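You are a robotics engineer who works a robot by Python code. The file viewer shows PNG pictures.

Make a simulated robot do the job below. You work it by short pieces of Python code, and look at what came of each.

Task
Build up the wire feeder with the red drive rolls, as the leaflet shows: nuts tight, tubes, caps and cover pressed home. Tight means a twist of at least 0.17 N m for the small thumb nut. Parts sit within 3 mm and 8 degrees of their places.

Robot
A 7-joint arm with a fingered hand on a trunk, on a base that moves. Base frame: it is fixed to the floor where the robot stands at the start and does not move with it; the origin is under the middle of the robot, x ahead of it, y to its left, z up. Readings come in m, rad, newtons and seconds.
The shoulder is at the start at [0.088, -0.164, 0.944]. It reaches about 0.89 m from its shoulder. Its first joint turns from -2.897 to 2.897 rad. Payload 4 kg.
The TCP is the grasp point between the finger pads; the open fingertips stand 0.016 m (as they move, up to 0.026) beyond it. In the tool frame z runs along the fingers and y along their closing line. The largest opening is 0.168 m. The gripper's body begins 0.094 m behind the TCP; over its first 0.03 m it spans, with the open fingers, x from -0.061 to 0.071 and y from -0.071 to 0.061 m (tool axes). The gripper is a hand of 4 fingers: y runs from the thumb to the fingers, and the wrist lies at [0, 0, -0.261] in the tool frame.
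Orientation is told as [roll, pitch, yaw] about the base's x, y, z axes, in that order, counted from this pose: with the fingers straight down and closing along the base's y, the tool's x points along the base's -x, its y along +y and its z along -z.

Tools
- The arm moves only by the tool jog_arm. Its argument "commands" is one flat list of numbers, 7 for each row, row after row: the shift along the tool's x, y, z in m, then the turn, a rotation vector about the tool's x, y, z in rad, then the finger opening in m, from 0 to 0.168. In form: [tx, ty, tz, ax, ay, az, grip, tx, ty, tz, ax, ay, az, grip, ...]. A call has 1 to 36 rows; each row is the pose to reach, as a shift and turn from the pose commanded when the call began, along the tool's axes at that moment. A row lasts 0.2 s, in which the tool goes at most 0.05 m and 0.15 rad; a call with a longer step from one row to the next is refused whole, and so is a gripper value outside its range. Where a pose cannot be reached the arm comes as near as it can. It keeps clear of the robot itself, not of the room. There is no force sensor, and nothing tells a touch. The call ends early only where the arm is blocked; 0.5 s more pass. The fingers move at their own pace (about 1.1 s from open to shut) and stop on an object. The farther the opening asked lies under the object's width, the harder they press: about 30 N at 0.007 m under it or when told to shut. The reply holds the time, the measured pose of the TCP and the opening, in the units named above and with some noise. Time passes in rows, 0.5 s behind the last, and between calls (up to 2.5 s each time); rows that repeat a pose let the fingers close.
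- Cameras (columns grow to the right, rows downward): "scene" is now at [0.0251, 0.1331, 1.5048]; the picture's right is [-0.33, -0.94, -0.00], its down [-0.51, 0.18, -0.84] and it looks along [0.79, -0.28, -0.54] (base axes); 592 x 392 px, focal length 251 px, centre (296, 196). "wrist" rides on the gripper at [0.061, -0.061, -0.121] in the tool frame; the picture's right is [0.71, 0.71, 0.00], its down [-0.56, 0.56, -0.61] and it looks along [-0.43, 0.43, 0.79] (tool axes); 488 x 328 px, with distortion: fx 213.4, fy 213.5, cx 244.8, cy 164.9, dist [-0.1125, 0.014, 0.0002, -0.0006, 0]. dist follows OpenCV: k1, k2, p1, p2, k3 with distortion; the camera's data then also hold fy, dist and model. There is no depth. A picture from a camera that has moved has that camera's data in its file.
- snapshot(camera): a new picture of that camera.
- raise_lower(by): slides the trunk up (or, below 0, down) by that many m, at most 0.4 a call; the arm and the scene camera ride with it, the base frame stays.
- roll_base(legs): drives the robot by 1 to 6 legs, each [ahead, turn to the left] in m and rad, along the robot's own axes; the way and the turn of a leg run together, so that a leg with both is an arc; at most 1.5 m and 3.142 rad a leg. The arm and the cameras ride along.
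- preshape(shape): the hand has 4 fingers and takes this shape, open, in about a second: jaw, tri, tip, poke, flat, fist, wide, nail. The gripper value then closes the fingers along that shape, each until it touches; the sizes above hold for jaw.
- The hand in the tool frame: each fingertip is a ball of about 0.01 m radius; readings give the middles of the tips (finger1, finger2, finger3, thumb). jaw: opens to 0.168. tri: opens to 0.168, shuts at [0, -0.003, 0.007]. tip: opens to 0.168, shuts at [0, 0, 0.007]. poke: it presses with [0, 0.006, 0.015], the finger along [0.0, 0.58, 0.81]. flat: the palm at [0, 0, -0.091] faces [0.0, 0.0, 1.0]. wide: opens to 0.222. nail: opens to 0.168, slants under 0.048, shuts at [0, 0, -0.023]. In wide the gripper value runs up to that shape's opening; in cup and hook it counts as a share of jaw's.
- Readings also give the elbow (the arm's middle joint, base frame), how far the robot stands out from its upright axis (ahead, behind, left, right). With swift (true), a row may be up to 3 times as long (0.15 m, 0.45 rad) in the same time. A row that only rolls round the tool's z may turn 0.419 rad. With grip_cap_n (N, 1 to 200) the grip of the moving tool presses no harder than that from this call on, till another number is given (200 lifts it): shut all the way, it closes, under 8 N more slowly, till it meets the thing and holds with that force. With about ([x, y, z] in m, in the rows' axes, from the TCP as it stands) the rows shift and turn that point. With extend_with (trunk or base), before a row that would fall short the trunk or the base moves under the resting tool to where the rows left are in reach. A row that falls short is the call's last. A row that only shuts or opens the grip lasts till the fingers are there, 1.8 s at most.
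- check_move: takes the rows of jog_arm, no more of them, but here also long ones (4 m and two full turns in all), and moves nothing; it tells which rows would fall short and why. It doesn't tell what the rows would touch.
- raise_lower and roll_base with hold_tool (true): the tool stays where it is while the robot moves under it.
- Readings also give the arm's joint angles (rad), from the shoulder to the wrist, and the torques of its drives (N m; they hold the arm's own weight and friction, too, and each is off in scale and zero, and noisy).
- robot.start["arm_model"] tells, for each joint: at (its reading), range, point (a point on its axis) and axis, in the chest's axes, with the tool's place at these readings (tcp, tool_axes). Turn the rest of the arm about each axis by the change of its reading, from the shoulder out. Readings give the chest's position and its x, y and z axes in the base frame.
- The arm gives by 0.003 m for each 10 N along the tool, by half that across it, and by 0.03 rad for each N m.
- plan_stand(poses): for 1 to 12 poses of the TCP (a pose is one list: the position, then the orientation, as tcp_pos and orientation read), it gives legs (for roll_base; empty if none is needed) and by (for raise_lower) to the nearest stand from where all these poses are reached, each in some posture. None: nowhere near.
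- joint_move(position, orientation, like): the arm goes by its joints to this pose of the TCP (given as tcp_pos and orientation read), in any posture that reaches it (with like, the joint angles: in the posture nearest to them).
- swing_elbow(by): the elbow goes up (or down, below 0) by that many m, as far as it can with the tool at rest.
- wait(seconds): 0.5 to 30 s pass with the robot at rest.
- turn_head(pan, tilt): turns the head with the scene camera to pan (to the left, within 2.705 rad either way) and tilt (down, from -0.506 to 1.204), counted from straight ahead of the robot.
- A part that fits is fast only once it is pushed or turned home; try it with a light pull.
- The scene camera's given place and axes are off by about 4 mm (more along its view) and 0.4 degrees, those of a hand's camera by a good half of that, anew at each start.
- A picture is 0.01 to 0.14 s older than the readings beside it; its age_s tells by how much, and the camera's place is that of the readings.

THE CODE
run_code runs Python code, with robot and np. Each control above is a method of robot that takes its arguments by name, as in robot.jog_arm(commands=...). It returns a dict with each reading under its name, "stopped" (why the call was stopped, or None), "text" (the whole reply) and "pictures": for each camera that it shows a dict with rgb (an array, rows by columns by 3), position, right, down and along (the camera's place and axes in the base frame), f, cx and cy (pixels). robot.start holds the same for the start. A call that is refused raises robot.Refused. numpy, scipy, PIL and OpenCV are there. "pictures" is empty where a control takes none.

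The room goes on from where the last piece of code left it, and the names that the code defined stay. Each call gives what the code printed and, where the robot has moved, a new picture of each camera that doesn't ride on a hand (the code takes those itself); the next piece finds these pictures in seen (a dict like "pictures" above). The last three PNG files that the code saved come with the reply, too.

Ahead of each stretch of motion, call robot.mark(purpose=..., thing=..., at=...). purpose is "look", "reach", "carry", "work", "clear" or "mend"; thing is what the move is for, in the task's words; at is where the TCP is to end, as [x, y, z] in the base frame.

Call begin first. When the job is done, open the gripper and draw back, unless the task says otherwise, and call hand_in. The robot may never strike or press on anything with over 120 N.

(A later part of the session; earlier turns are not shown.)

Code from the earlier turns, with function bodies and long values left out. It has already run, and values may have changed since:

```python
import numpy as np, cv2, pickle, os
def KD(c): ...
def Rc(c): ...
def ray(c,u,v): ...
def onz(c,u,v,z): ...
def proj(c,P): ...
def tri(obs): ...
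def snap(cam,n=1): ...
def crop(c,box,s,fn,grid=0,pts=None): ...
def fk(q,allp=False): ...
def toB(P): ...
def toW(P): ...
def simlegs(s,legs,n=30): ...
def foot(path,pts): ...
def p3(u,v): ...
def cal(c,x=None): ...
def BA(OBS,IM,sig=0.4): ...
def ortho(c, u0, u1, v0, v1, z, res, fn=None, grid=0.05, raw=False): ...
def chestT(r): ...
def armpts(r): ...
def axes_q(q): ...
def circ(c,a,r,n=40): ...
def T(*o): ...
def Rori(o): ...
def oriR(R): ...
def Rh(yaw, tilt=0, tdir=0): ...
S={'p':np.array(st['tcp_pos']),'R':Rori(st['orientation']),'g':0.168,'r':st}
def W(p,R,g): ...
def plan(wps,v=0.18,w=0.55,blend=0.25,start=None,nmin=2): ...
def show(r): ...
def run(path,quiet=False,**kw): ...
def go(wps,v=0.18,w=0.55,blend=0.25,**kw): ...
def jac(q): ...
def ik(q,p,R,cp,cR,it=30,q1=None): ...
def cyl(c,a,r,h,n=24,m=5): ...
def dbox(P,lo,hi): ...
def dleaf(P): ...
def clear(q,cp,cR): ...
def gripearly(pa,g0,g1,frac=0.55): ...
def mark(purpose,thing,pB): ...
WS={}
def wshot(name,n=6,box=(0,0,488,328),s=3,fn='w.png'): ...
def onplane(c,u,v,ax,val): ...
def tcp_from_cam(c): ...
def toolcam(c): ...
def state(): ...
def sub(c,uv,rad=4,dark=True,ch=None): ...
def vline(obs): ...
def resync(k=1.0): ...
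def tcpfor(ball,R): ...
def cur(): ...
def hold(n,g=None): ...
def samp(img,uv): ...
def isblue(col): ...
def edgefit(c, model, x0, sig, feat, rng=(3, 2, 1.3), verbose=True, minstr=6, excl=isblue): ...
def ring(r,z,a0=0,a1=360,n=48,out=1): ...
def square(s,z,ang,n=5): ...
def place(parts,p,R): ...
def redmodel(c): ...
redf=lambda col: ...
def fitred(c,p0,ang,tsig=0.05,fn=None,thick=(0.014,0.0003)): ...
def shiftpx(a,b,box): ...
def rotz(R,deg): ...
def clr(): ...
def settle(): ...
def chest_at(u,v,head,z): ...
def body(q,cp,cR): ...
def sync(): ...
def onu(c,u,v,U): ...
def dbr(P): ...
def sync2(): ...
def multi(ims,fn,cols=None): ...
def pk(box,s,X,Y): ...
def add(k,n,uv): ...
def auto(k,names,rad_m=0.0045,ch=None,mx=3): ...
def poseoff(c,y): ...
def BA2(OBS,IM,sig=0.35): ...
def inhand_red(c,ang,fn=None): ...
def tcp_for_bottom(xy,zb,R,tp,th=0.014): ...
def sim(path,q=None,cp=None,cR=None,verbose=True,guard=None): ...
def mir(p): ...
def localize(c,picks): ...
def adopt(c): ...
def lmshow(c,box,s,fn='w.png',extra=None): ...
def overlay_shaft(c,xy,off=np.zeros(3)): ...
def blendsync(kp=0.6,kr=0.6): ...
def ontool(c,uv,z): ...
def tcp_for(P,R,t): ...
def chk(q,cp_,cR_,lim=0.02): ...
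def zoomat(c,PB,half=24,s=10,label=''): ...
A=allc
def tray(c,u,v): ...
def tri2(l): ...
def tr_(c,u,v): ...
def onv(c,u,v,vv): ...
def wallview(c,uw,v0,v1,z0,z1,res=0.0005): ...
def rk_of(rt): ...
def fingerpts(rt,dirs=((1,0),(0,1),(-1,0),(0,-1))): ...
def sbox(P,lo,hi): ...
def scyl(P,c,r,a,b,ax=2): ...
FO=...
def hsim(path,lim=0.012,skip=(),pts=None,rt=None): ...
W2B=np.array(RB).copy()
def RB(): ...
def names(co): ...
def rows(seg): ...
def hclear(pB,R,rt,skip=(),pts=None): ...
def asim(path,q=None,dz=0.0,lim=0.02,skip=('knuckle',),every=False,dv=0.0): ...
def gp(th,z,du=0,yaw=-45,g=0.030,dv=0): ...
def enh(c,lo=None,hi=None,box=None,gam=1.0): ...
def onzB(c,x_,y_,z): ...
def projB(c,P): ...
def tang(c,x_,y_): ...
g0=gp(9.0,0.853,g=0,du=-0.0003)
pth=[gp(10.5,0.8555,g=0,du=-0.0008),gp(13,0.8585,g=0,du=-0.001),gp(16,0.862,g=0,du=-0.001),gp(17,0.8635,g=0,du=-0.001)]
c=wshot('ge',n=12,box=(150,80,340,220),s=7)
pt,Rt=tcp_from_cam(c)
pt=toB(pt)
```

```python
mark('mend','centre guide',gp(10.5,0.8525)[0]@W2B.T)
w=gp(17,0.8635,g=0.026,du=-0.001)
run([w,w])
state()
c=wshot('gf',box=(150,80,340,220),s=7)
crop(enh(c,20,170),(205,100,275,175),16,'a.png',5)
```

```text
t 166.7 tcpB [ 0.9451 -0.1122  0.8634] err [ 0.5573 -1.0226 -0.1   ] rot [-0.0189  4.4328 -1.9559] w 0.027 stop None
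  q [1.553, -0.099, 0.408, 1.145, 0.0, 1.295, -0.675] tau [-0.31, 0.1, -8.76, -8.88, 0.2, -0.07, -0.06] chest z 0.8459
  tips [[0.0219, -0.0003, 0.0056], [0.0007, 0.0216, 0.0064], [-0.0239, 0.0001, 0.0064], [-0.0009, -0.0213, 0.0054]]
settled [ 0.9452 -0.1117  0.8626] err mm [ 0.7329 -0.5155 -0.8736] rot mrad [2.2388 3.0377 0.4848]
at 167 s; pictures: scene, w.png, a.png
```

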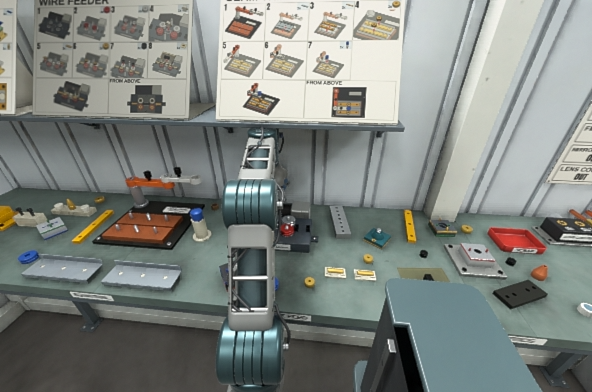

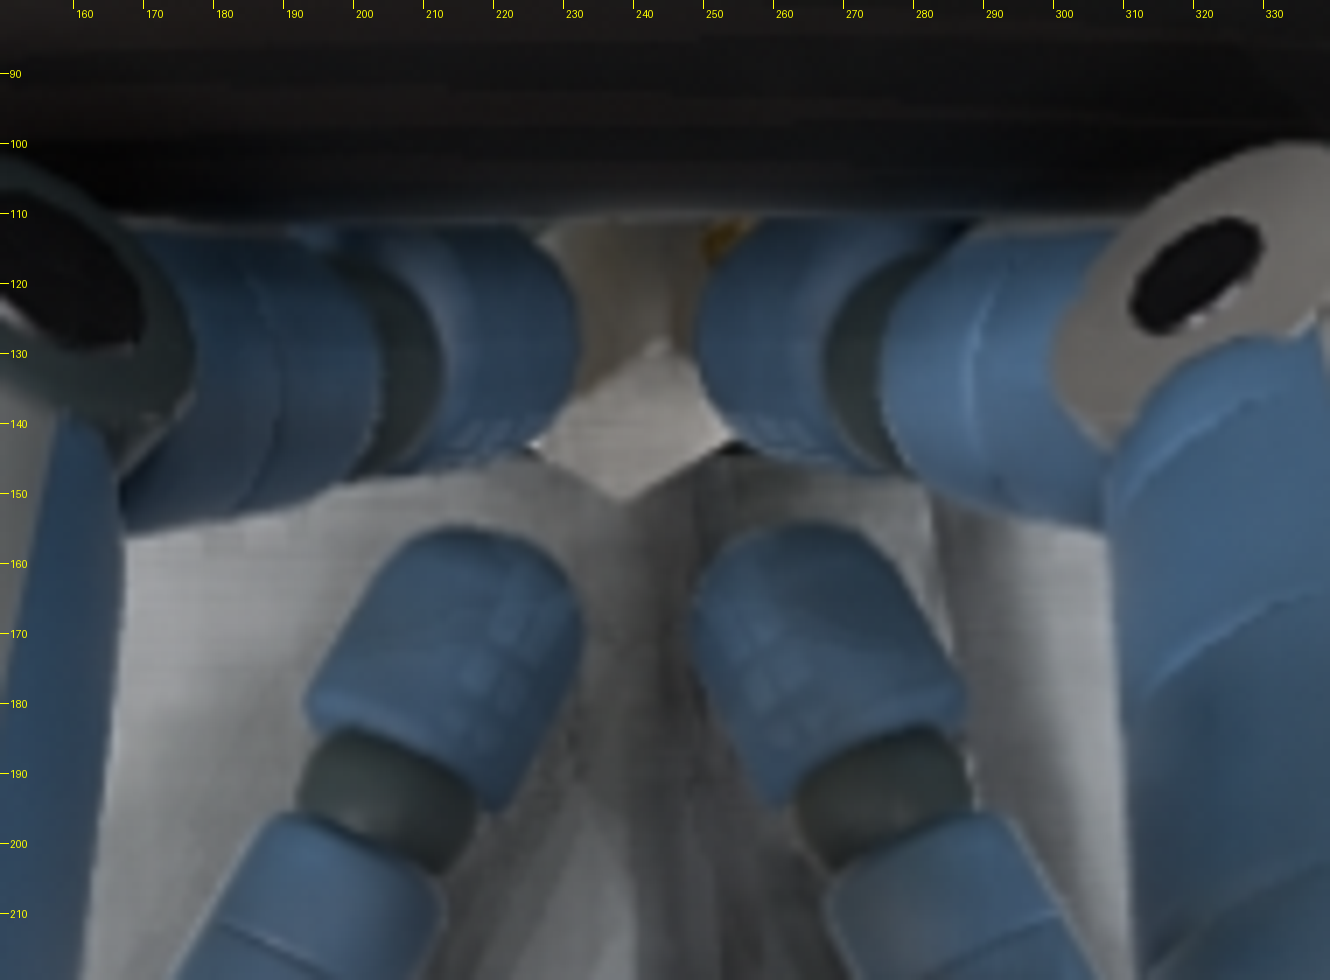

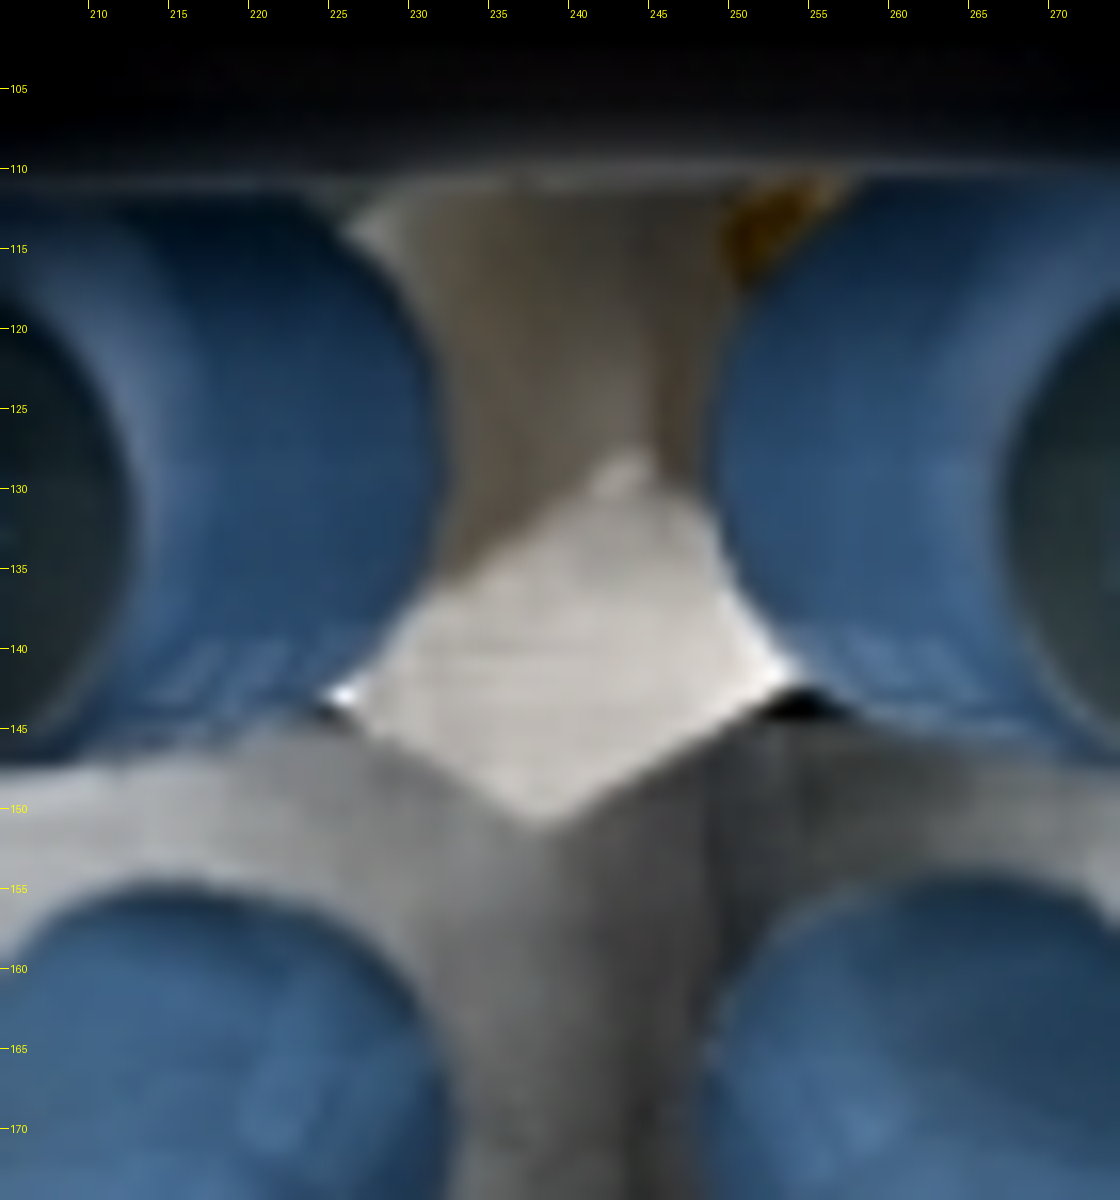

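```python
c=WS['gf']
a_=onzB(c,244,127.5,0.849);b_=onzB(c,238,151.6,0.849);e1=onzB(c,252,143.2,0.849);e2=onzB(c,227,144.5,0.849)
print(a_,b_,(a_+b_)/2,np.linalg.norm(a_-b_))
print('edge dirs',np.degrees(np.arctan2(*(e1-b_)[[1,0]])),np.degrees(np.arctan2(*(e2-b_)[[1,0]])))
print('foot corner',onzB(c,226,113.7,0.82))
pt,Rt=tcp_from_cam(c); pt=toB(pt); print(pt,cur())
for tp in c['r']['fingertips']: print(pt+W2B@Rt@np.array(tp))
GB=(a_+b_)[:2]/2
for g in (0.024,0.022):
  for th,z in ((9.5,0.851),(10,0.851),(10,0.852),(10.5,0.852),(11,0.852),(11,0.853)):
    w=gp(th,z,g=g); o=hclear(toB(w[0]),w[1],g/2+0.0095)
    print(g,th,z,o['motor'][0],o['wall'][0])
```

```text
[ 0.9335 -0.1091  0.849 ] [ 0.9597 -0.1137  0.849 ] [ 0.9466 -0.1114  0.849 ] 0.026570775649705666
edge dirs 132.3229674633976 -137.25580878658306
foot corner [ 0.9463 -0.1228  0.82  ]
[ 0.9452 -0.1117  0.8626] [ 0.9445 -0.1112  0.8635]
[ 0.9317 -0.0962  0.8532]
[ 0.9612 -0.0958  0.8613]
[ 0.9634 -0.1284  0.8608]
[ 0.9331 -0.1272  0.8528]
0.024 9.5 0.851 -0.001 0.0
0.024 10 0.851 -0.0014 0.0005
0.024 10 0.852 -0.0008 0.0005
0.024 10.5 0.852 -0.0012 0.001
0.024 11 0.852 -0.0016 0.0015
0.024 11 0.853 -0.001 0.0015
0.022 9.5 0.851 -0.0005 0.0005
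0.022 10 0.851 -0.0009 0.0009
0.022 10 0.852 -0.0003 0.0009
0.022 10.5 0.852 -0.0007 0.0014
0.022 11 0.852 -0.0011 0.0019
0.022 11 0.853 -0.0005 0.0019
at 167 s; pictures: none, as the robot has not moved
```

```python
dv=0.0004
pth=[gp(15,0.8595,g=.026,dv=dv),gp(12.5,0.8555,g=.026,dv=dv),gp(11,0.8532,g=.026,dv=dv),gp(10.3,0.852,g=.0229,dv=dv),gp(10.0,0.8515,g=.0229,dv=dv),gp(10.0,0.8515,g=.0229,dv=dv)]
hsim(pth);asim(pth)
run(pth)
state()
c=wshot('gg',box=(150,80,340,220),s=7)
pt,Rt=tcp_from_cam(c); pt=toB(pt); print(pt,cur())
for tp in c['r']['fingertips']: print(pt+W2B@Rt@np.array(tp))
```

```text
{'motor': (-0.0013, 'f3d0.6', 2), 'wall': (0.0007, 'f2d1.0', 4)}
n 6 q [ 1.53 -0.08  0.57  0.92  0.01  1.48 -0.68] e 0.0 {'shelf/j6': (0.0116, 0), 'shelf/j5': (0.0087, 0), 'shelf/cable': (-0.0012, 0), 'shelf/fore': (0.0191, 1), 'wall/palm': (0.0109, 4)}
t 168.4 tcpB [ 0.9458 -0.1124  0.8542] err [ 0.3026 -1.4077  2.7   ] rot [-1.8954 -0.2109 -4.7571] w 0.0249 stop None
  q [1.52, -0.063, 0.567, 0.911, 0.035, 1.491, -0.71] tau [-0.97, -0.24, -8.64, -6.44, 0.06, 0.05, -0.08] chest z 0.8459
  tips [[0.0182, -0.0002, 0.0058], [0.0002, 0.0156, 0.0032], [-0.0192, -0.0005, 0.0051], [0.0002, -0.0159, 0.004]]
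settled [ 0.9442 -0.1127  0.8528] err mm [-1.2954 -1.6542  1.28  ] rot mrad [-2.1518  1.2701 -5.8078]
[ 0.9442 -0.1127  0.8528] [ 0.9454 -0.111   0.8515]
[ 0.9324 -0.0998  0.845 ]
[ 0.9555 -0.1015  0.8517]
[ 0.958  -0.1266  0.8498]
[ 0.9336 -0.1236  0.8467]
at 168 s; pictures: scene, w.png
```

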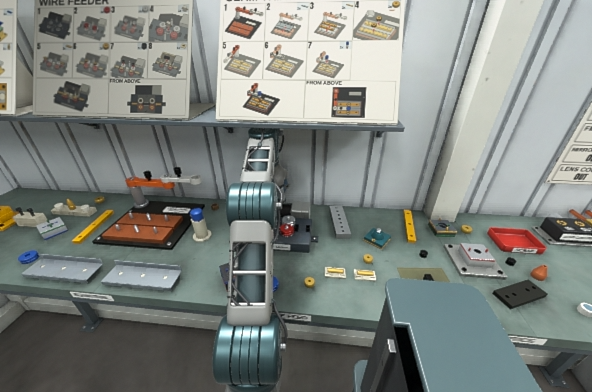

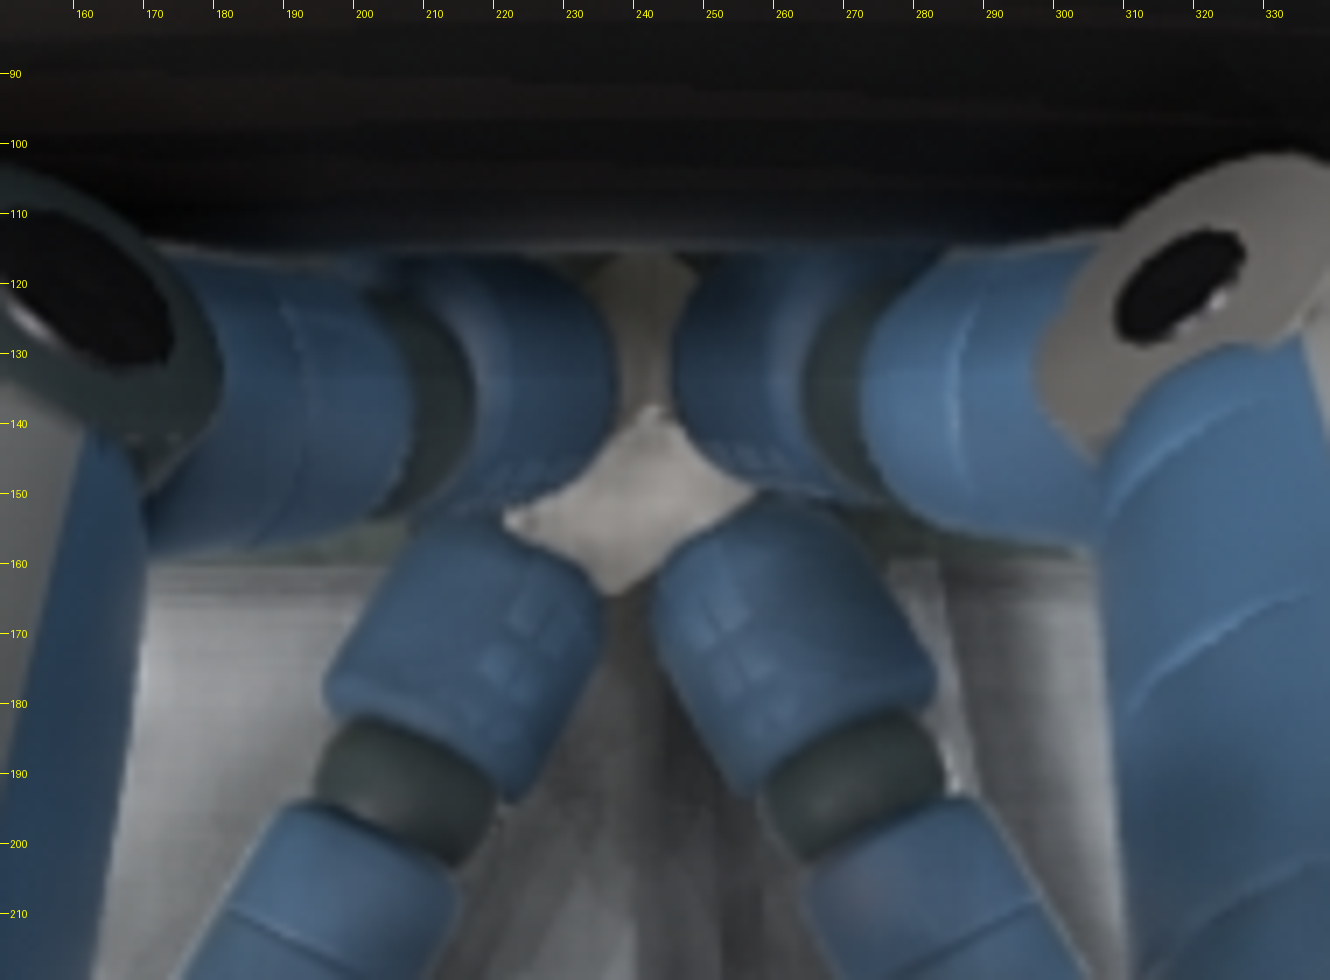

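```python
mark('carry','centre guide',np.array([0.944,-0.111,0.862]))
pth=[gp(10.2,0.8525,g=0,dv=dv),gp(11.5,0.855,g=0,dv=dv),gp(14,0.859,g=0,dv=dv),gp(16,0.862,g=0,dv=dv)]
run(pth,grip_cap_n=8)
c=wshot('gh',n=2,box=(195,95,285,175),s=12,fn='a.png')
print(c['r']['fingertips'])
```

```text
t 169.7 tcpB [ 0.944  -0.1124  0.863 ] err [-0.7156 -1.3985  1.    ] rot [-2.0107  1.1576 -7.256 ] w 0.0249 stop None
  q [1.541, -0.087, 0.424, 1.126, 0.016, 1.314, -0.684] tau [0.36, -0.15, -9.43, -9.04, -0.08, -0.32, 0.02] chest z 0.8459
  tips [[0.0182, -0.0002, 0.0058], [0.0002, 0.0156, 0.0032], [-0.0192, -0.0005, 0.0051], [0.0005, -0.0166, 0.004]]
[[0.0182, -0.0002, 0.0058], [0.0002, 0.0156, 0.0032], [-0.0192, -0.0005, 0.0051], [0.0005, -0.0166, 0.004]]
at 170 s; pictures: scene, a.png
```

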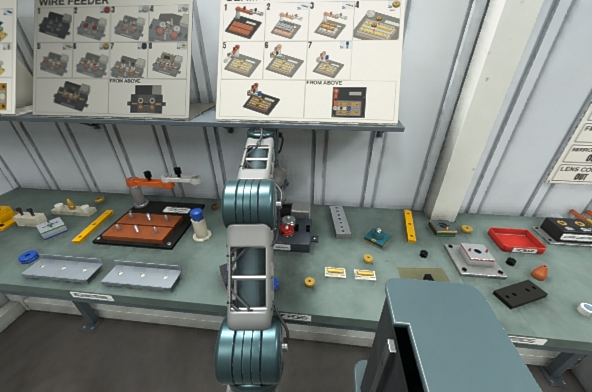

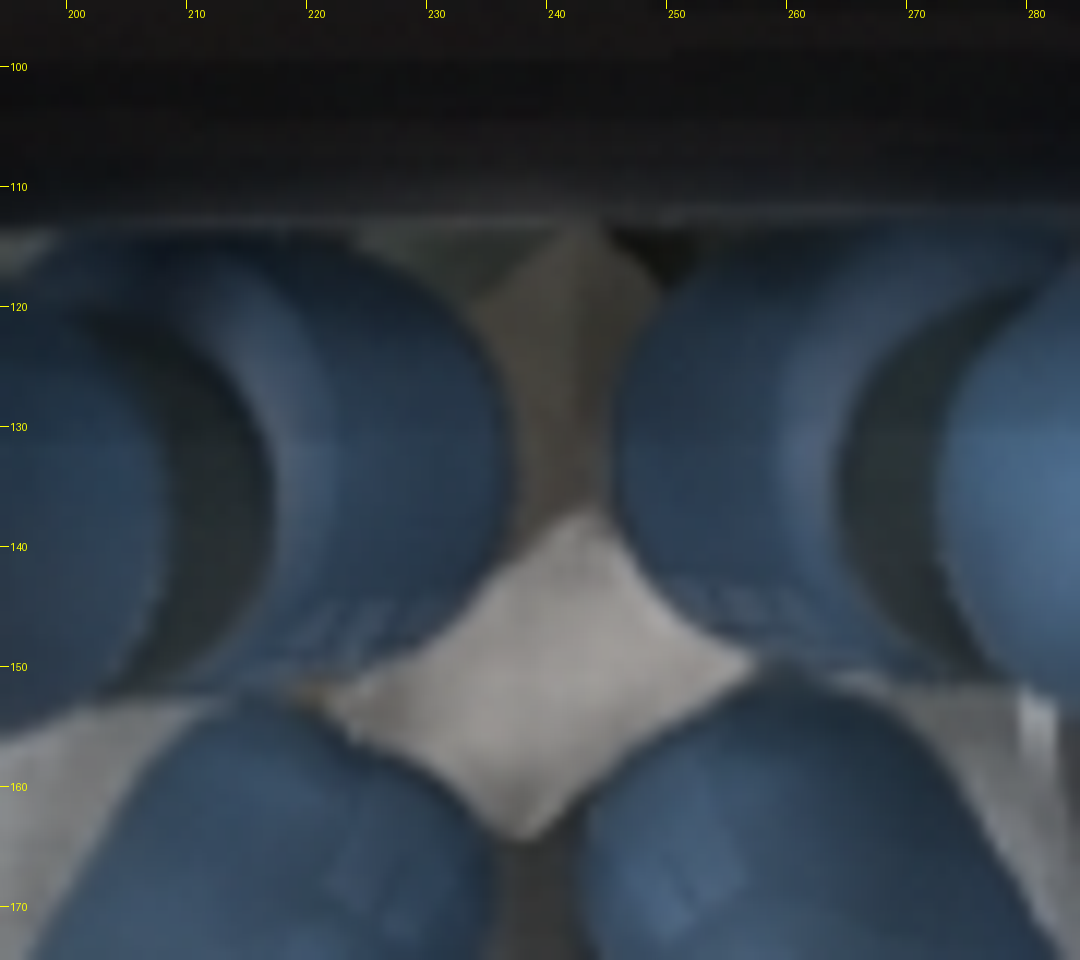

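```python
c=wshot('gi',n=6,box=(195,95,285,175),s=12,fn='b.png')
r_=robot.snapshot(camera='wrist'); print({k:v for k,v in r_.items() if k not in('pictures',)})
```

```text
{'stopped': None, 'text': 'taken', 'taken': ''}
at 170 s; pictures: b.png
```

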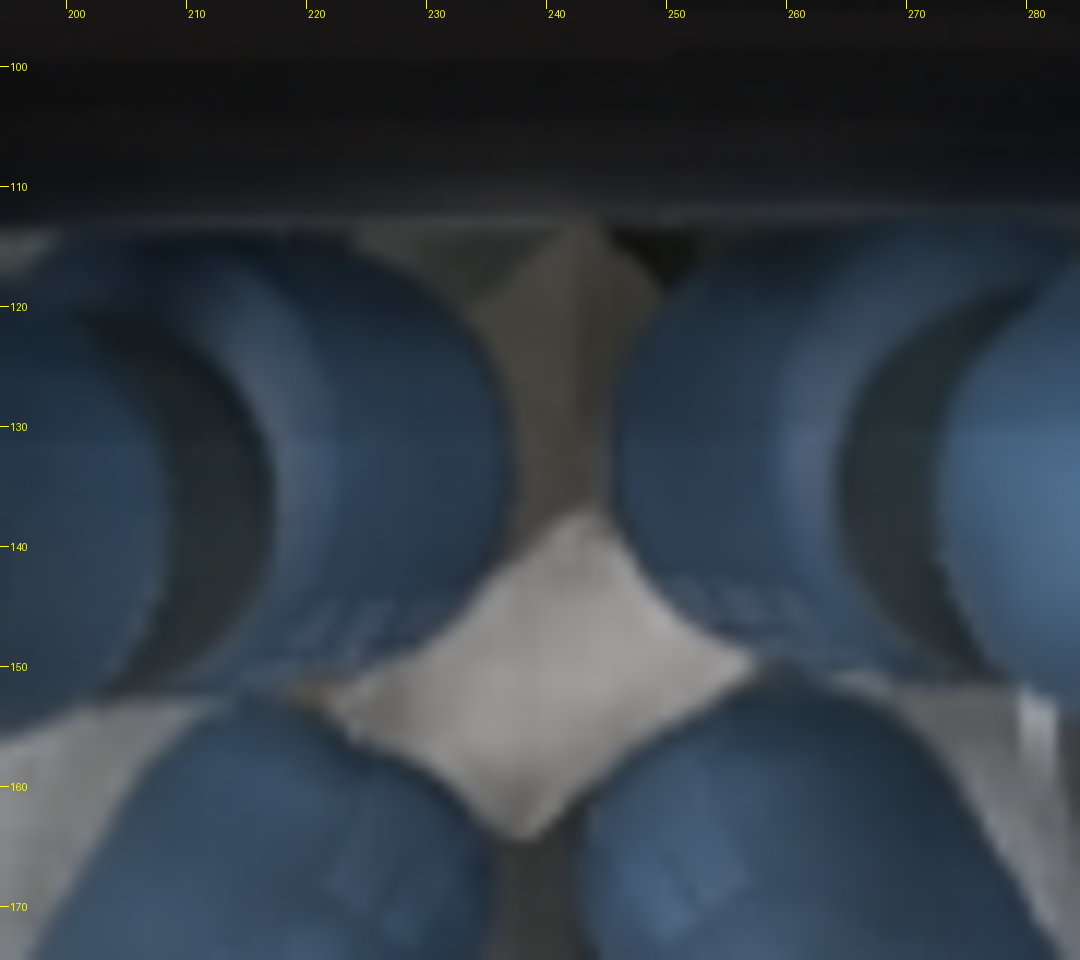

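```python
ims=[ortho(A[k],0.54,0.99,-0.2,0.2,0.82,0.0007,None,0.05) for k in ['c3','c10']]
multi(ims,'m.png',2)
cs=snap('scene',6); ortho(cs,0.54,0.99,-0.2,0.2,0.82,0.0007,'a.png',0.05);
```

```text
at 170 s; pictures: m.png, a.png
```

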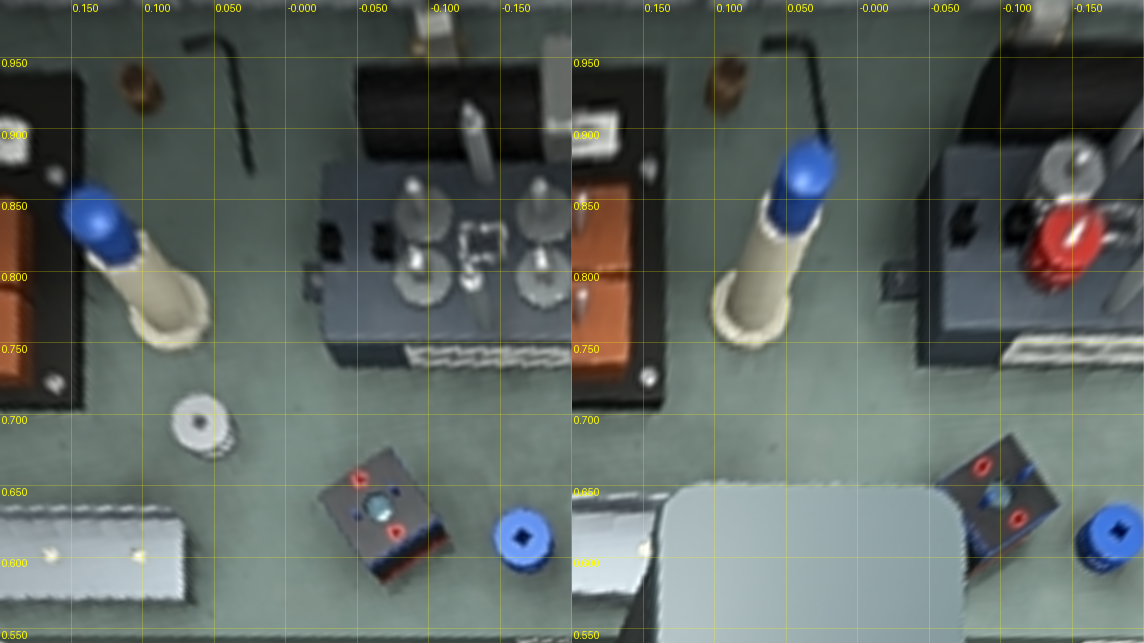

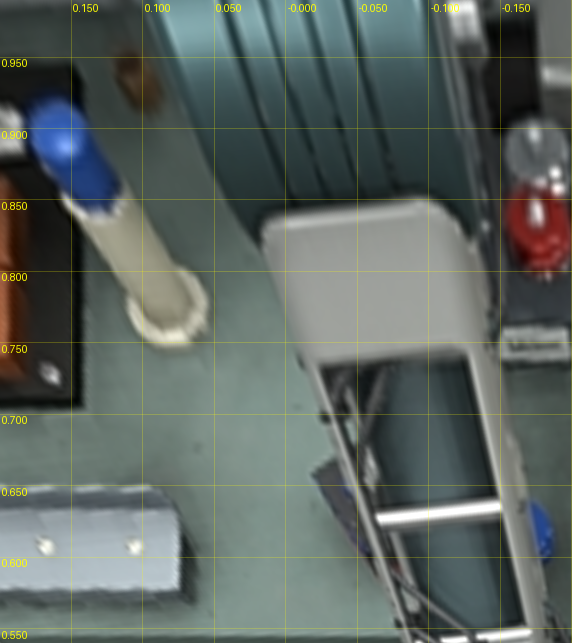

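```python
FO['torch']=lambda P:scyl(P,(0.773,0.079),0.021,0.82,0.927)
FO['cube']=lambda P:scyl(P,(0.625,-0.075),0.047,0.82,0.85)
# guide in the tool frame, from the pose at which it stood on the bench (picture gg)
pg,Rg=tcp_from_cam(WS['gg']); pg=toB(pg); RgB=W2B@Rg
c=WS['gg']; a_=onzB(c,243,137.3,0.849);b_=onzB(c,237,164.7,0.849); gc_=(a_+b_)/2; dg=b_-a_
ang=np.degrees(np.arctan2(dg[1],dg[0])); print('centre',gc_,'diag',np.linalg.norm(dg),ang,'long axis',ang+180-36.0)
la=np.radians(ang+180-36.0); e1=np.array([np.cos(la),np.sin(la),0]); e2=np.array([-np.sin(la),np.cos(la),0])
GP=np.array([gc_+e1*i*0.011+e2*j*0.008-np.array([0,0,k]) for i in(-1,1) for j in(-1,1) for k in(0,0.015,0.029)])
GT=(GP-pg)@RgB; gtop_t=(gc_-pg)@RgB; print(gtop_t)
def withpts(pts,X,r_=0.0,nm='part'):
    return np.vstack([pts[0],X]),np.r_[pts[1],np.full(len(X),r_)],pts[2]+[nm]*len(X)
hp=withpts(fingerpts([0.0185,0.016,0.019,0.0165]),GT)
Rpick=Rh(-45,10,6)
Rset=rotz(Rpick,90-np.degrees(la))
SD=np.array([0.695,0.005,0.849])
pset=SD-W2B@Rset@gtop_t; print('set',pset)
wps=[gp(24,0.872,g=0,du=-0.001),gp(34,0.893,-0.004,g=0),W(np.array([0.915,-0.103,0.925]),Rh(-45,42,6),0),W(np.array([0.84,-0.075,0.945]),Rh(-52,32,6),0),
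     W(np.array([0.735,-0.03,0.915]),rotz(Rh(-45,15,6),-30),0),W(pset+[0,0,0.022],Rset,0),W(pset+[0,0,0.006],Rset,0)]
pa=plan(wps,v=0.13,w=0.5)
hsim(pa,pts=hp,lim=0.015);asim(pa,every=True);
```

```text
centre [ 0.946  -0.1133  0.849 ] diag 0.027379402031534363 -9.91929907892469 long axis 134.0807009210753
[-0.0014  0.0003  0.004 ]
set [0.6941 0.0068 0.8528]
{'motor': (0.0025, 'f3d0.7', 1), 'deck': (0.0149, 'part', 15), 'wall': (0.008, 'f2d1.0', 0), 'bench': (0.006, 'part', 18), 'postR': (0.0136, 'f3d1.0', 6)}
0 [ 0.945 -0.111  0.863] [ 1.54 -0.09  0.41  1.14  0.01  1.3  -0.68]
1 [ 0.944 -0.111  0.867] [ 1.55 -0.1   0.34  1.25  0.01  1.21 -0.68]
2 [ 0.942 -0.111  0.875] [ 1.56 -0.11  0.24  1.39  0.01  1.07 -0.68]
3 [ 0.94  -0.111  0.887] [ 1.56 -0.12  0.14  1.53  0.02  0.94 -0.68]
4 [ 0.931 -0.109  0.903] [ 1.56 -0.14  0.02  1.65  0.03  0.83 -0.68]
5 [ 0.915 -0.103  0.92 ] [ 1.55 -0.15 -0.08  1.75  0.06  0.78 -0.67]
6 [ 0.894 -0.095  0.931] [ 1.52 -0.15 -0.15  1.76  0.09  0.84 -0.64]
7 [ 0.872 -0.087  0.937] [ 1.48 -0.15 -0.18  1.75  0.13  0.94 -0.61]
8 [ 0.848 -0.078  0.942] [ 1.44 -0.15 -0.21  1.73  0.19  1.04 -0.59]
9 [ 0.826 -0.069  0.941] [ 1.37 -0.13 -0.22  1.71  0.32  1.13 -0.6 ]
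10 [ 0.805 -0.06   0.935] [ 1.26 -0.08 -0.21  1.7   0.49  1.19 -0.64]
11 [ 0.786 -0.052  0.93 ] [ 1.16 -0.02 -0.19  1.68  0.67  1.24 -0.7 ]
12 [ 0.765 -0.043  0.924] [ 1.05  0.05 -0.15  1.63  0.87  1.29 -0.79]
13 [ 0.745 -0.034  0.917] [ 0.93  0.14 -0.08  1.57  1.1   1.33 -0.91]
14 [ 0.727 -0.022  0.906] [ 0.88  0.16 -0.05  1.57  1.2   1.35 -0.89]
15 [ 0.711 -0.008  0.891] [ 0.87  0.12 -0.08  1.65  1.13  1.36 -0.67]
16 [0.699 0.003 0.875] [ 0.89  0.07 -0.12  1.75  0.98  1.36 -0.41]
17 [0.694 0.007 0.862] [ 0.91  0.05 -0.16  1.84  0.82  1.34 -0.22]
18 [0.694 0.007 0.859] [ 0.91  0.05 -0.17  1.85  0.79  1.33 -0.19]
n 19 q [ 0.91  0.05 -0.17  1.85  0.79  1.33 -0.19] e 0.0 {'shelf/j6': (0.0104, 0), 'shelf/j5': (0.0051, 2), 'shelf/cable': (-0.0033, 0)}
at 170 s; pictures: none, as the robot has not moved
```

```python
r_=robot.check_move(commands=rows(pa)); print(r_['text'][:400])
mark('carry','centre guide',pset)
run(pa+[pa[-1]])
state()
c=wshot('gj')
```

```text
every row is in reach
fingertips at the last pose, as now bent (base frame): [[0.687, 0.108, 0.852], [0.705, 0.093, 0.857], [0.692, 0.072, 0.856], [0.673, 0.088, 0.853]]
t 174.1 tcpB [0.6944 0.0067 0.8596] err [ 0.2894 -0.0723  0.8209] rot [-1.5024  0.1706 -1.2937] w 0.0234 stop None
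  q [0.915, 0.044, -0.169, 1.854, 0.796, 1.337, -0.194] tau [0.45, 0.03, -4.31, -8.38, 0.06, -0.12, -0.01] chest z 0.8457
  tips [[0.0182, -0.0002, 0.0058], [0.0002, 0.0156, 0.0032], [-0.0192, -0.0005, 0.0051], [0.0, -0.0173, 0.0051]]
settled [0.6945 0.0057 0.8584] err mm [ 0.3607 -1.0725 -0.4081] rot mrad [-0.1003 -1.9037 -1.6515]
at 174 s; pictures: scene, w.png
```

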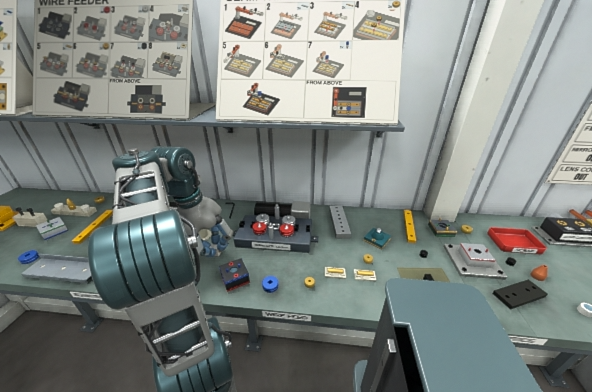

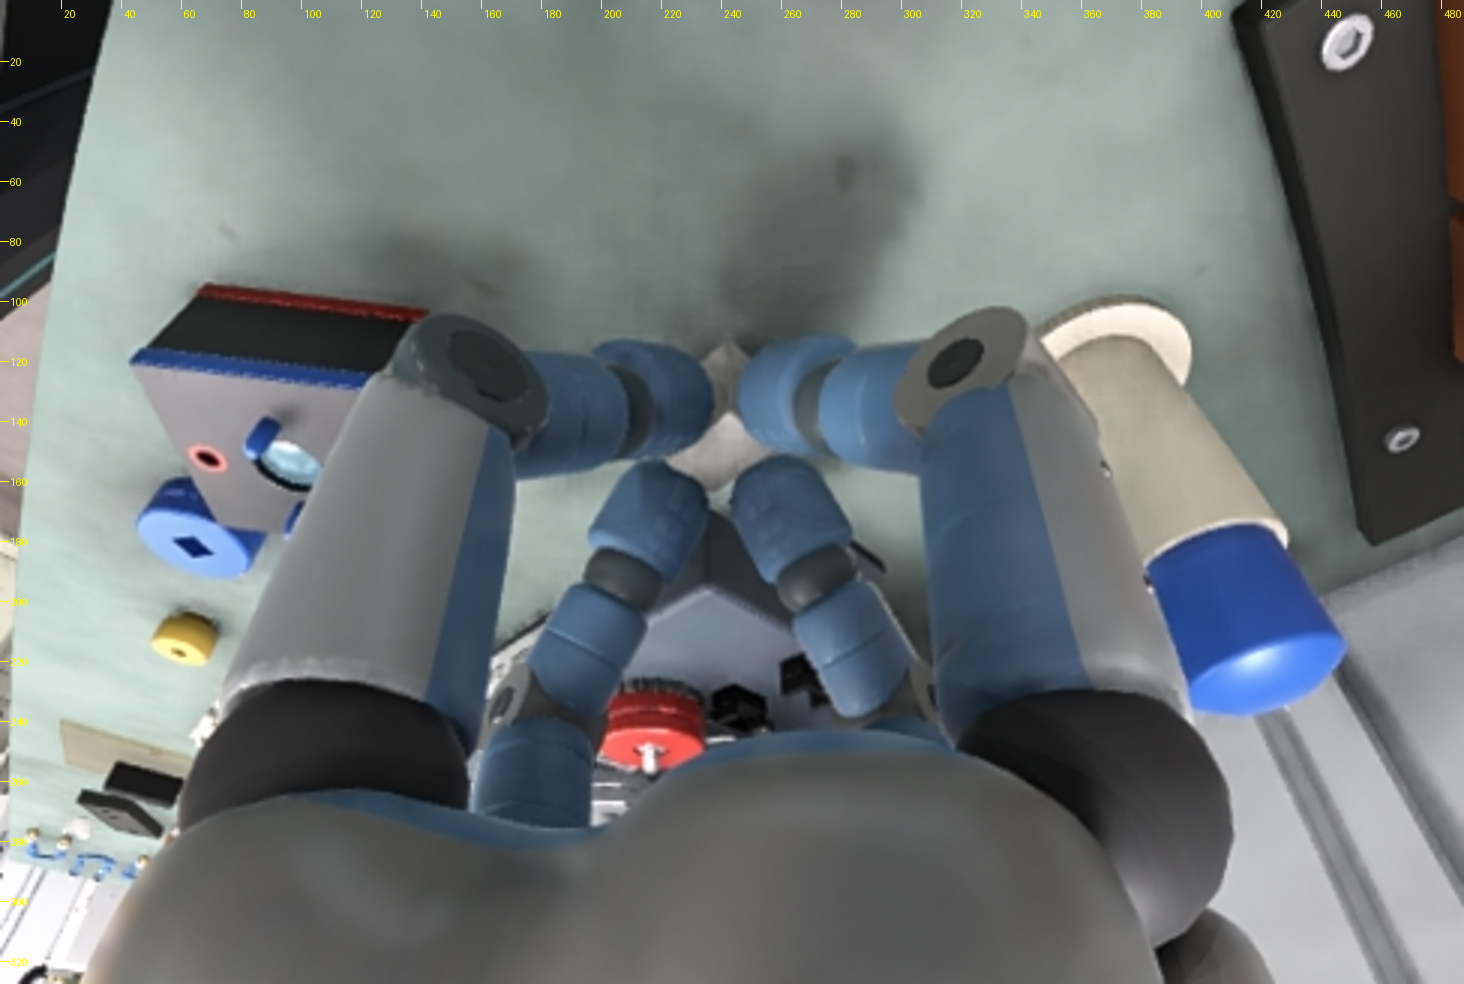

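```python
run([W(pset+[0,0,0.0025],Rset,0),W(pset+[0,0,-0.0003],Rset,0),W(pset+[0,0,-0.0003],Rset,0.04),W(pset+[0,0,-0.0003],Rset,0.04)])
c=wshot('gk',box=(195,95,285,175),s=12,fn='a.png')
mark('clear','centre guide',pset+[0,0,0.09])
r_=robot.raise_lower(by=0.09); S['r']=r_; S['p']=S['p']+np.array([0,0,0.09]); show(r_)
c=wshot('gl',fn='b.png')
```

```text
t 175.9 tcpB [0.6942 0.0066 0.852 ] err [ 0.0786 -0.1471 -0.4791] rot [ 0.4976  0.1865 -1.2935] w 0.0397 stop None
  q [0.923, 0.044, -0.182, 1.888, 0.724, 1.319, -0.131] tau [-0.14, 0.03, -4.0, -8.37, 0.21, -0.18, -0.03] chest z 0.8457
  tips [[0.029, 0.0003, 0.0062], [0.0002, 0.0291, 0.0064], [-0.0298, -0.0001, 0.0061], [0.0, -0.0292, 0.0061]]
t 177.6 tcpB [0.6949 0.0054 0.9427] err [ 0.7382 -1.3366  0.2209] rot [ 0.4976  0.1865 -1.2935] w 0.0396 stop None
  q [0.942, 0.012, -0.18, 1.883, 0.745, 1.323, -0.138] tau [-0.51, -0.02, -3.82, -8.58, 0.28, -0.09, -0.08] chest z 0.9347
  tips [[0.029, 0.0003, 0.0062], [0.0004, 0.029, 0.0066], [-0.0298, -0.0001, 0.0061], [0.0, -0.0292, 0.0061]]
at 178 s; pictures: scene, a.png, b.png
```

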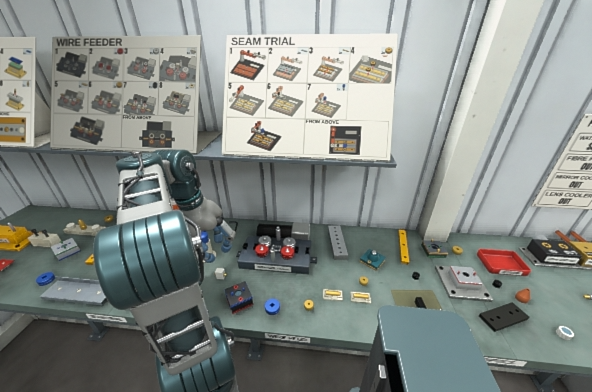

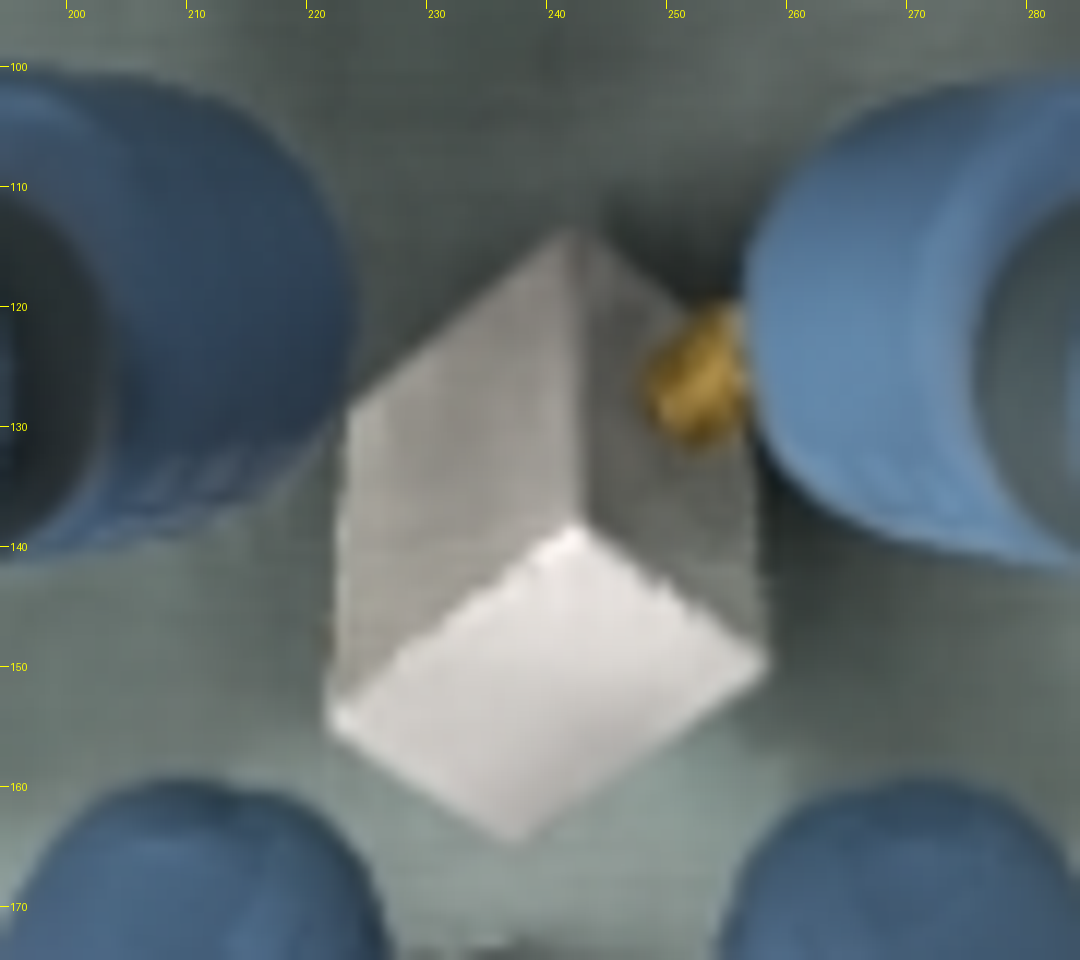

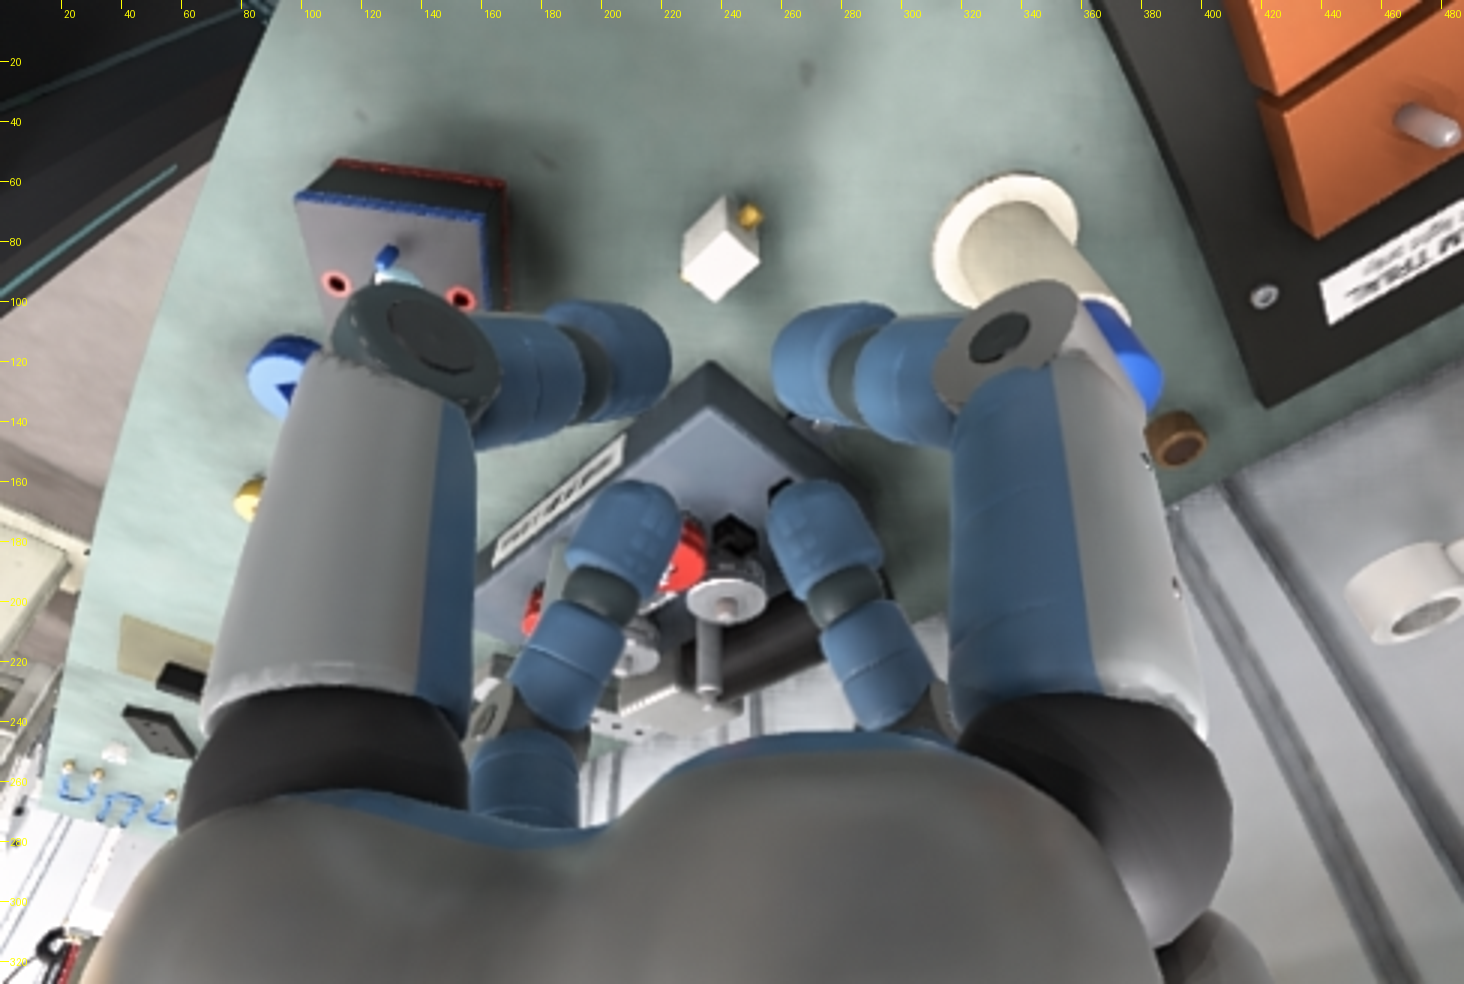

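```python
c=WS['gk']
from scipy.optimize import least_squares
def boxres(x_):
    cu,cv,ya,L,Wd,H=x_; e1=np.array([np.cos(ya),np.sin(ya),0]);e2=np.array([-np.sin(ya),np.cos(ya),0]);C=np.array([cu,cv,0.82])
    P=[C+e1*L/2+e2*Wd/2+[0,0,H],C+e1*L/2-e2*Wd/2+[0,0,H],C-e1*L/2-e2*Wd/2+[0,0,H],C-e1*L/2+e2*Wd/2+[0,0,H],C+e1*L/2+e2*Wd/2,C-e1*L/2+e2*Wd/2]
    return (projB(c,P)-np.array([(242.5,137.5),(258.8,150),(237.3,165.2),(221.3,154.3),(242.3,113),(223.3,128.8)])).ravel()
s_=least_squares(boxres,[0.695,0.005,1.57,0.022,0.016,0.029]); print(s_.x,np.degrees(s_.x[2]),s_.fun.round(1))
GBX=s_.x
mark('reach','centre guide',np.array([0.694,0.005,0.853]))
r_=robot.preshape(shape='tip'); S['r']=r_; S['g']=0.168; show(r_)
c=wshot('gm')
```

```text
[0.6957 0.0044 1.5797 0.0217 0.0161 0.0288] 90.51266637604175 [ 0.2  0.3  0.1  0.1  0.1 -0.4 -0.1 -0.  -0.1 -0.2 -0.1  0.2]
t 178.5 tcpB [0.6948 0.0056 0.9429] err [ 0.6634 -1.1259  0.4209] rot [ 0.4976  0.1865 -1.2935] w 0.1681 stop None
  q [0.942, 0.01, -0.18, 1.881, 0.747, 1.325, -0.138] tau [-0.03, 0.02, -3.85, -8.39, 0.19, -0.19, -0.04] chest z 0.9348
  tips [[0.1139, 0.0011, -0.0043], [-0.0004, 0.0918, 0.0072], [-0.1153, -0.0006, -0.0047], [0.0001, -0.0933, 0.0074]]
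at 178 s; pictures: scene, w.png
```

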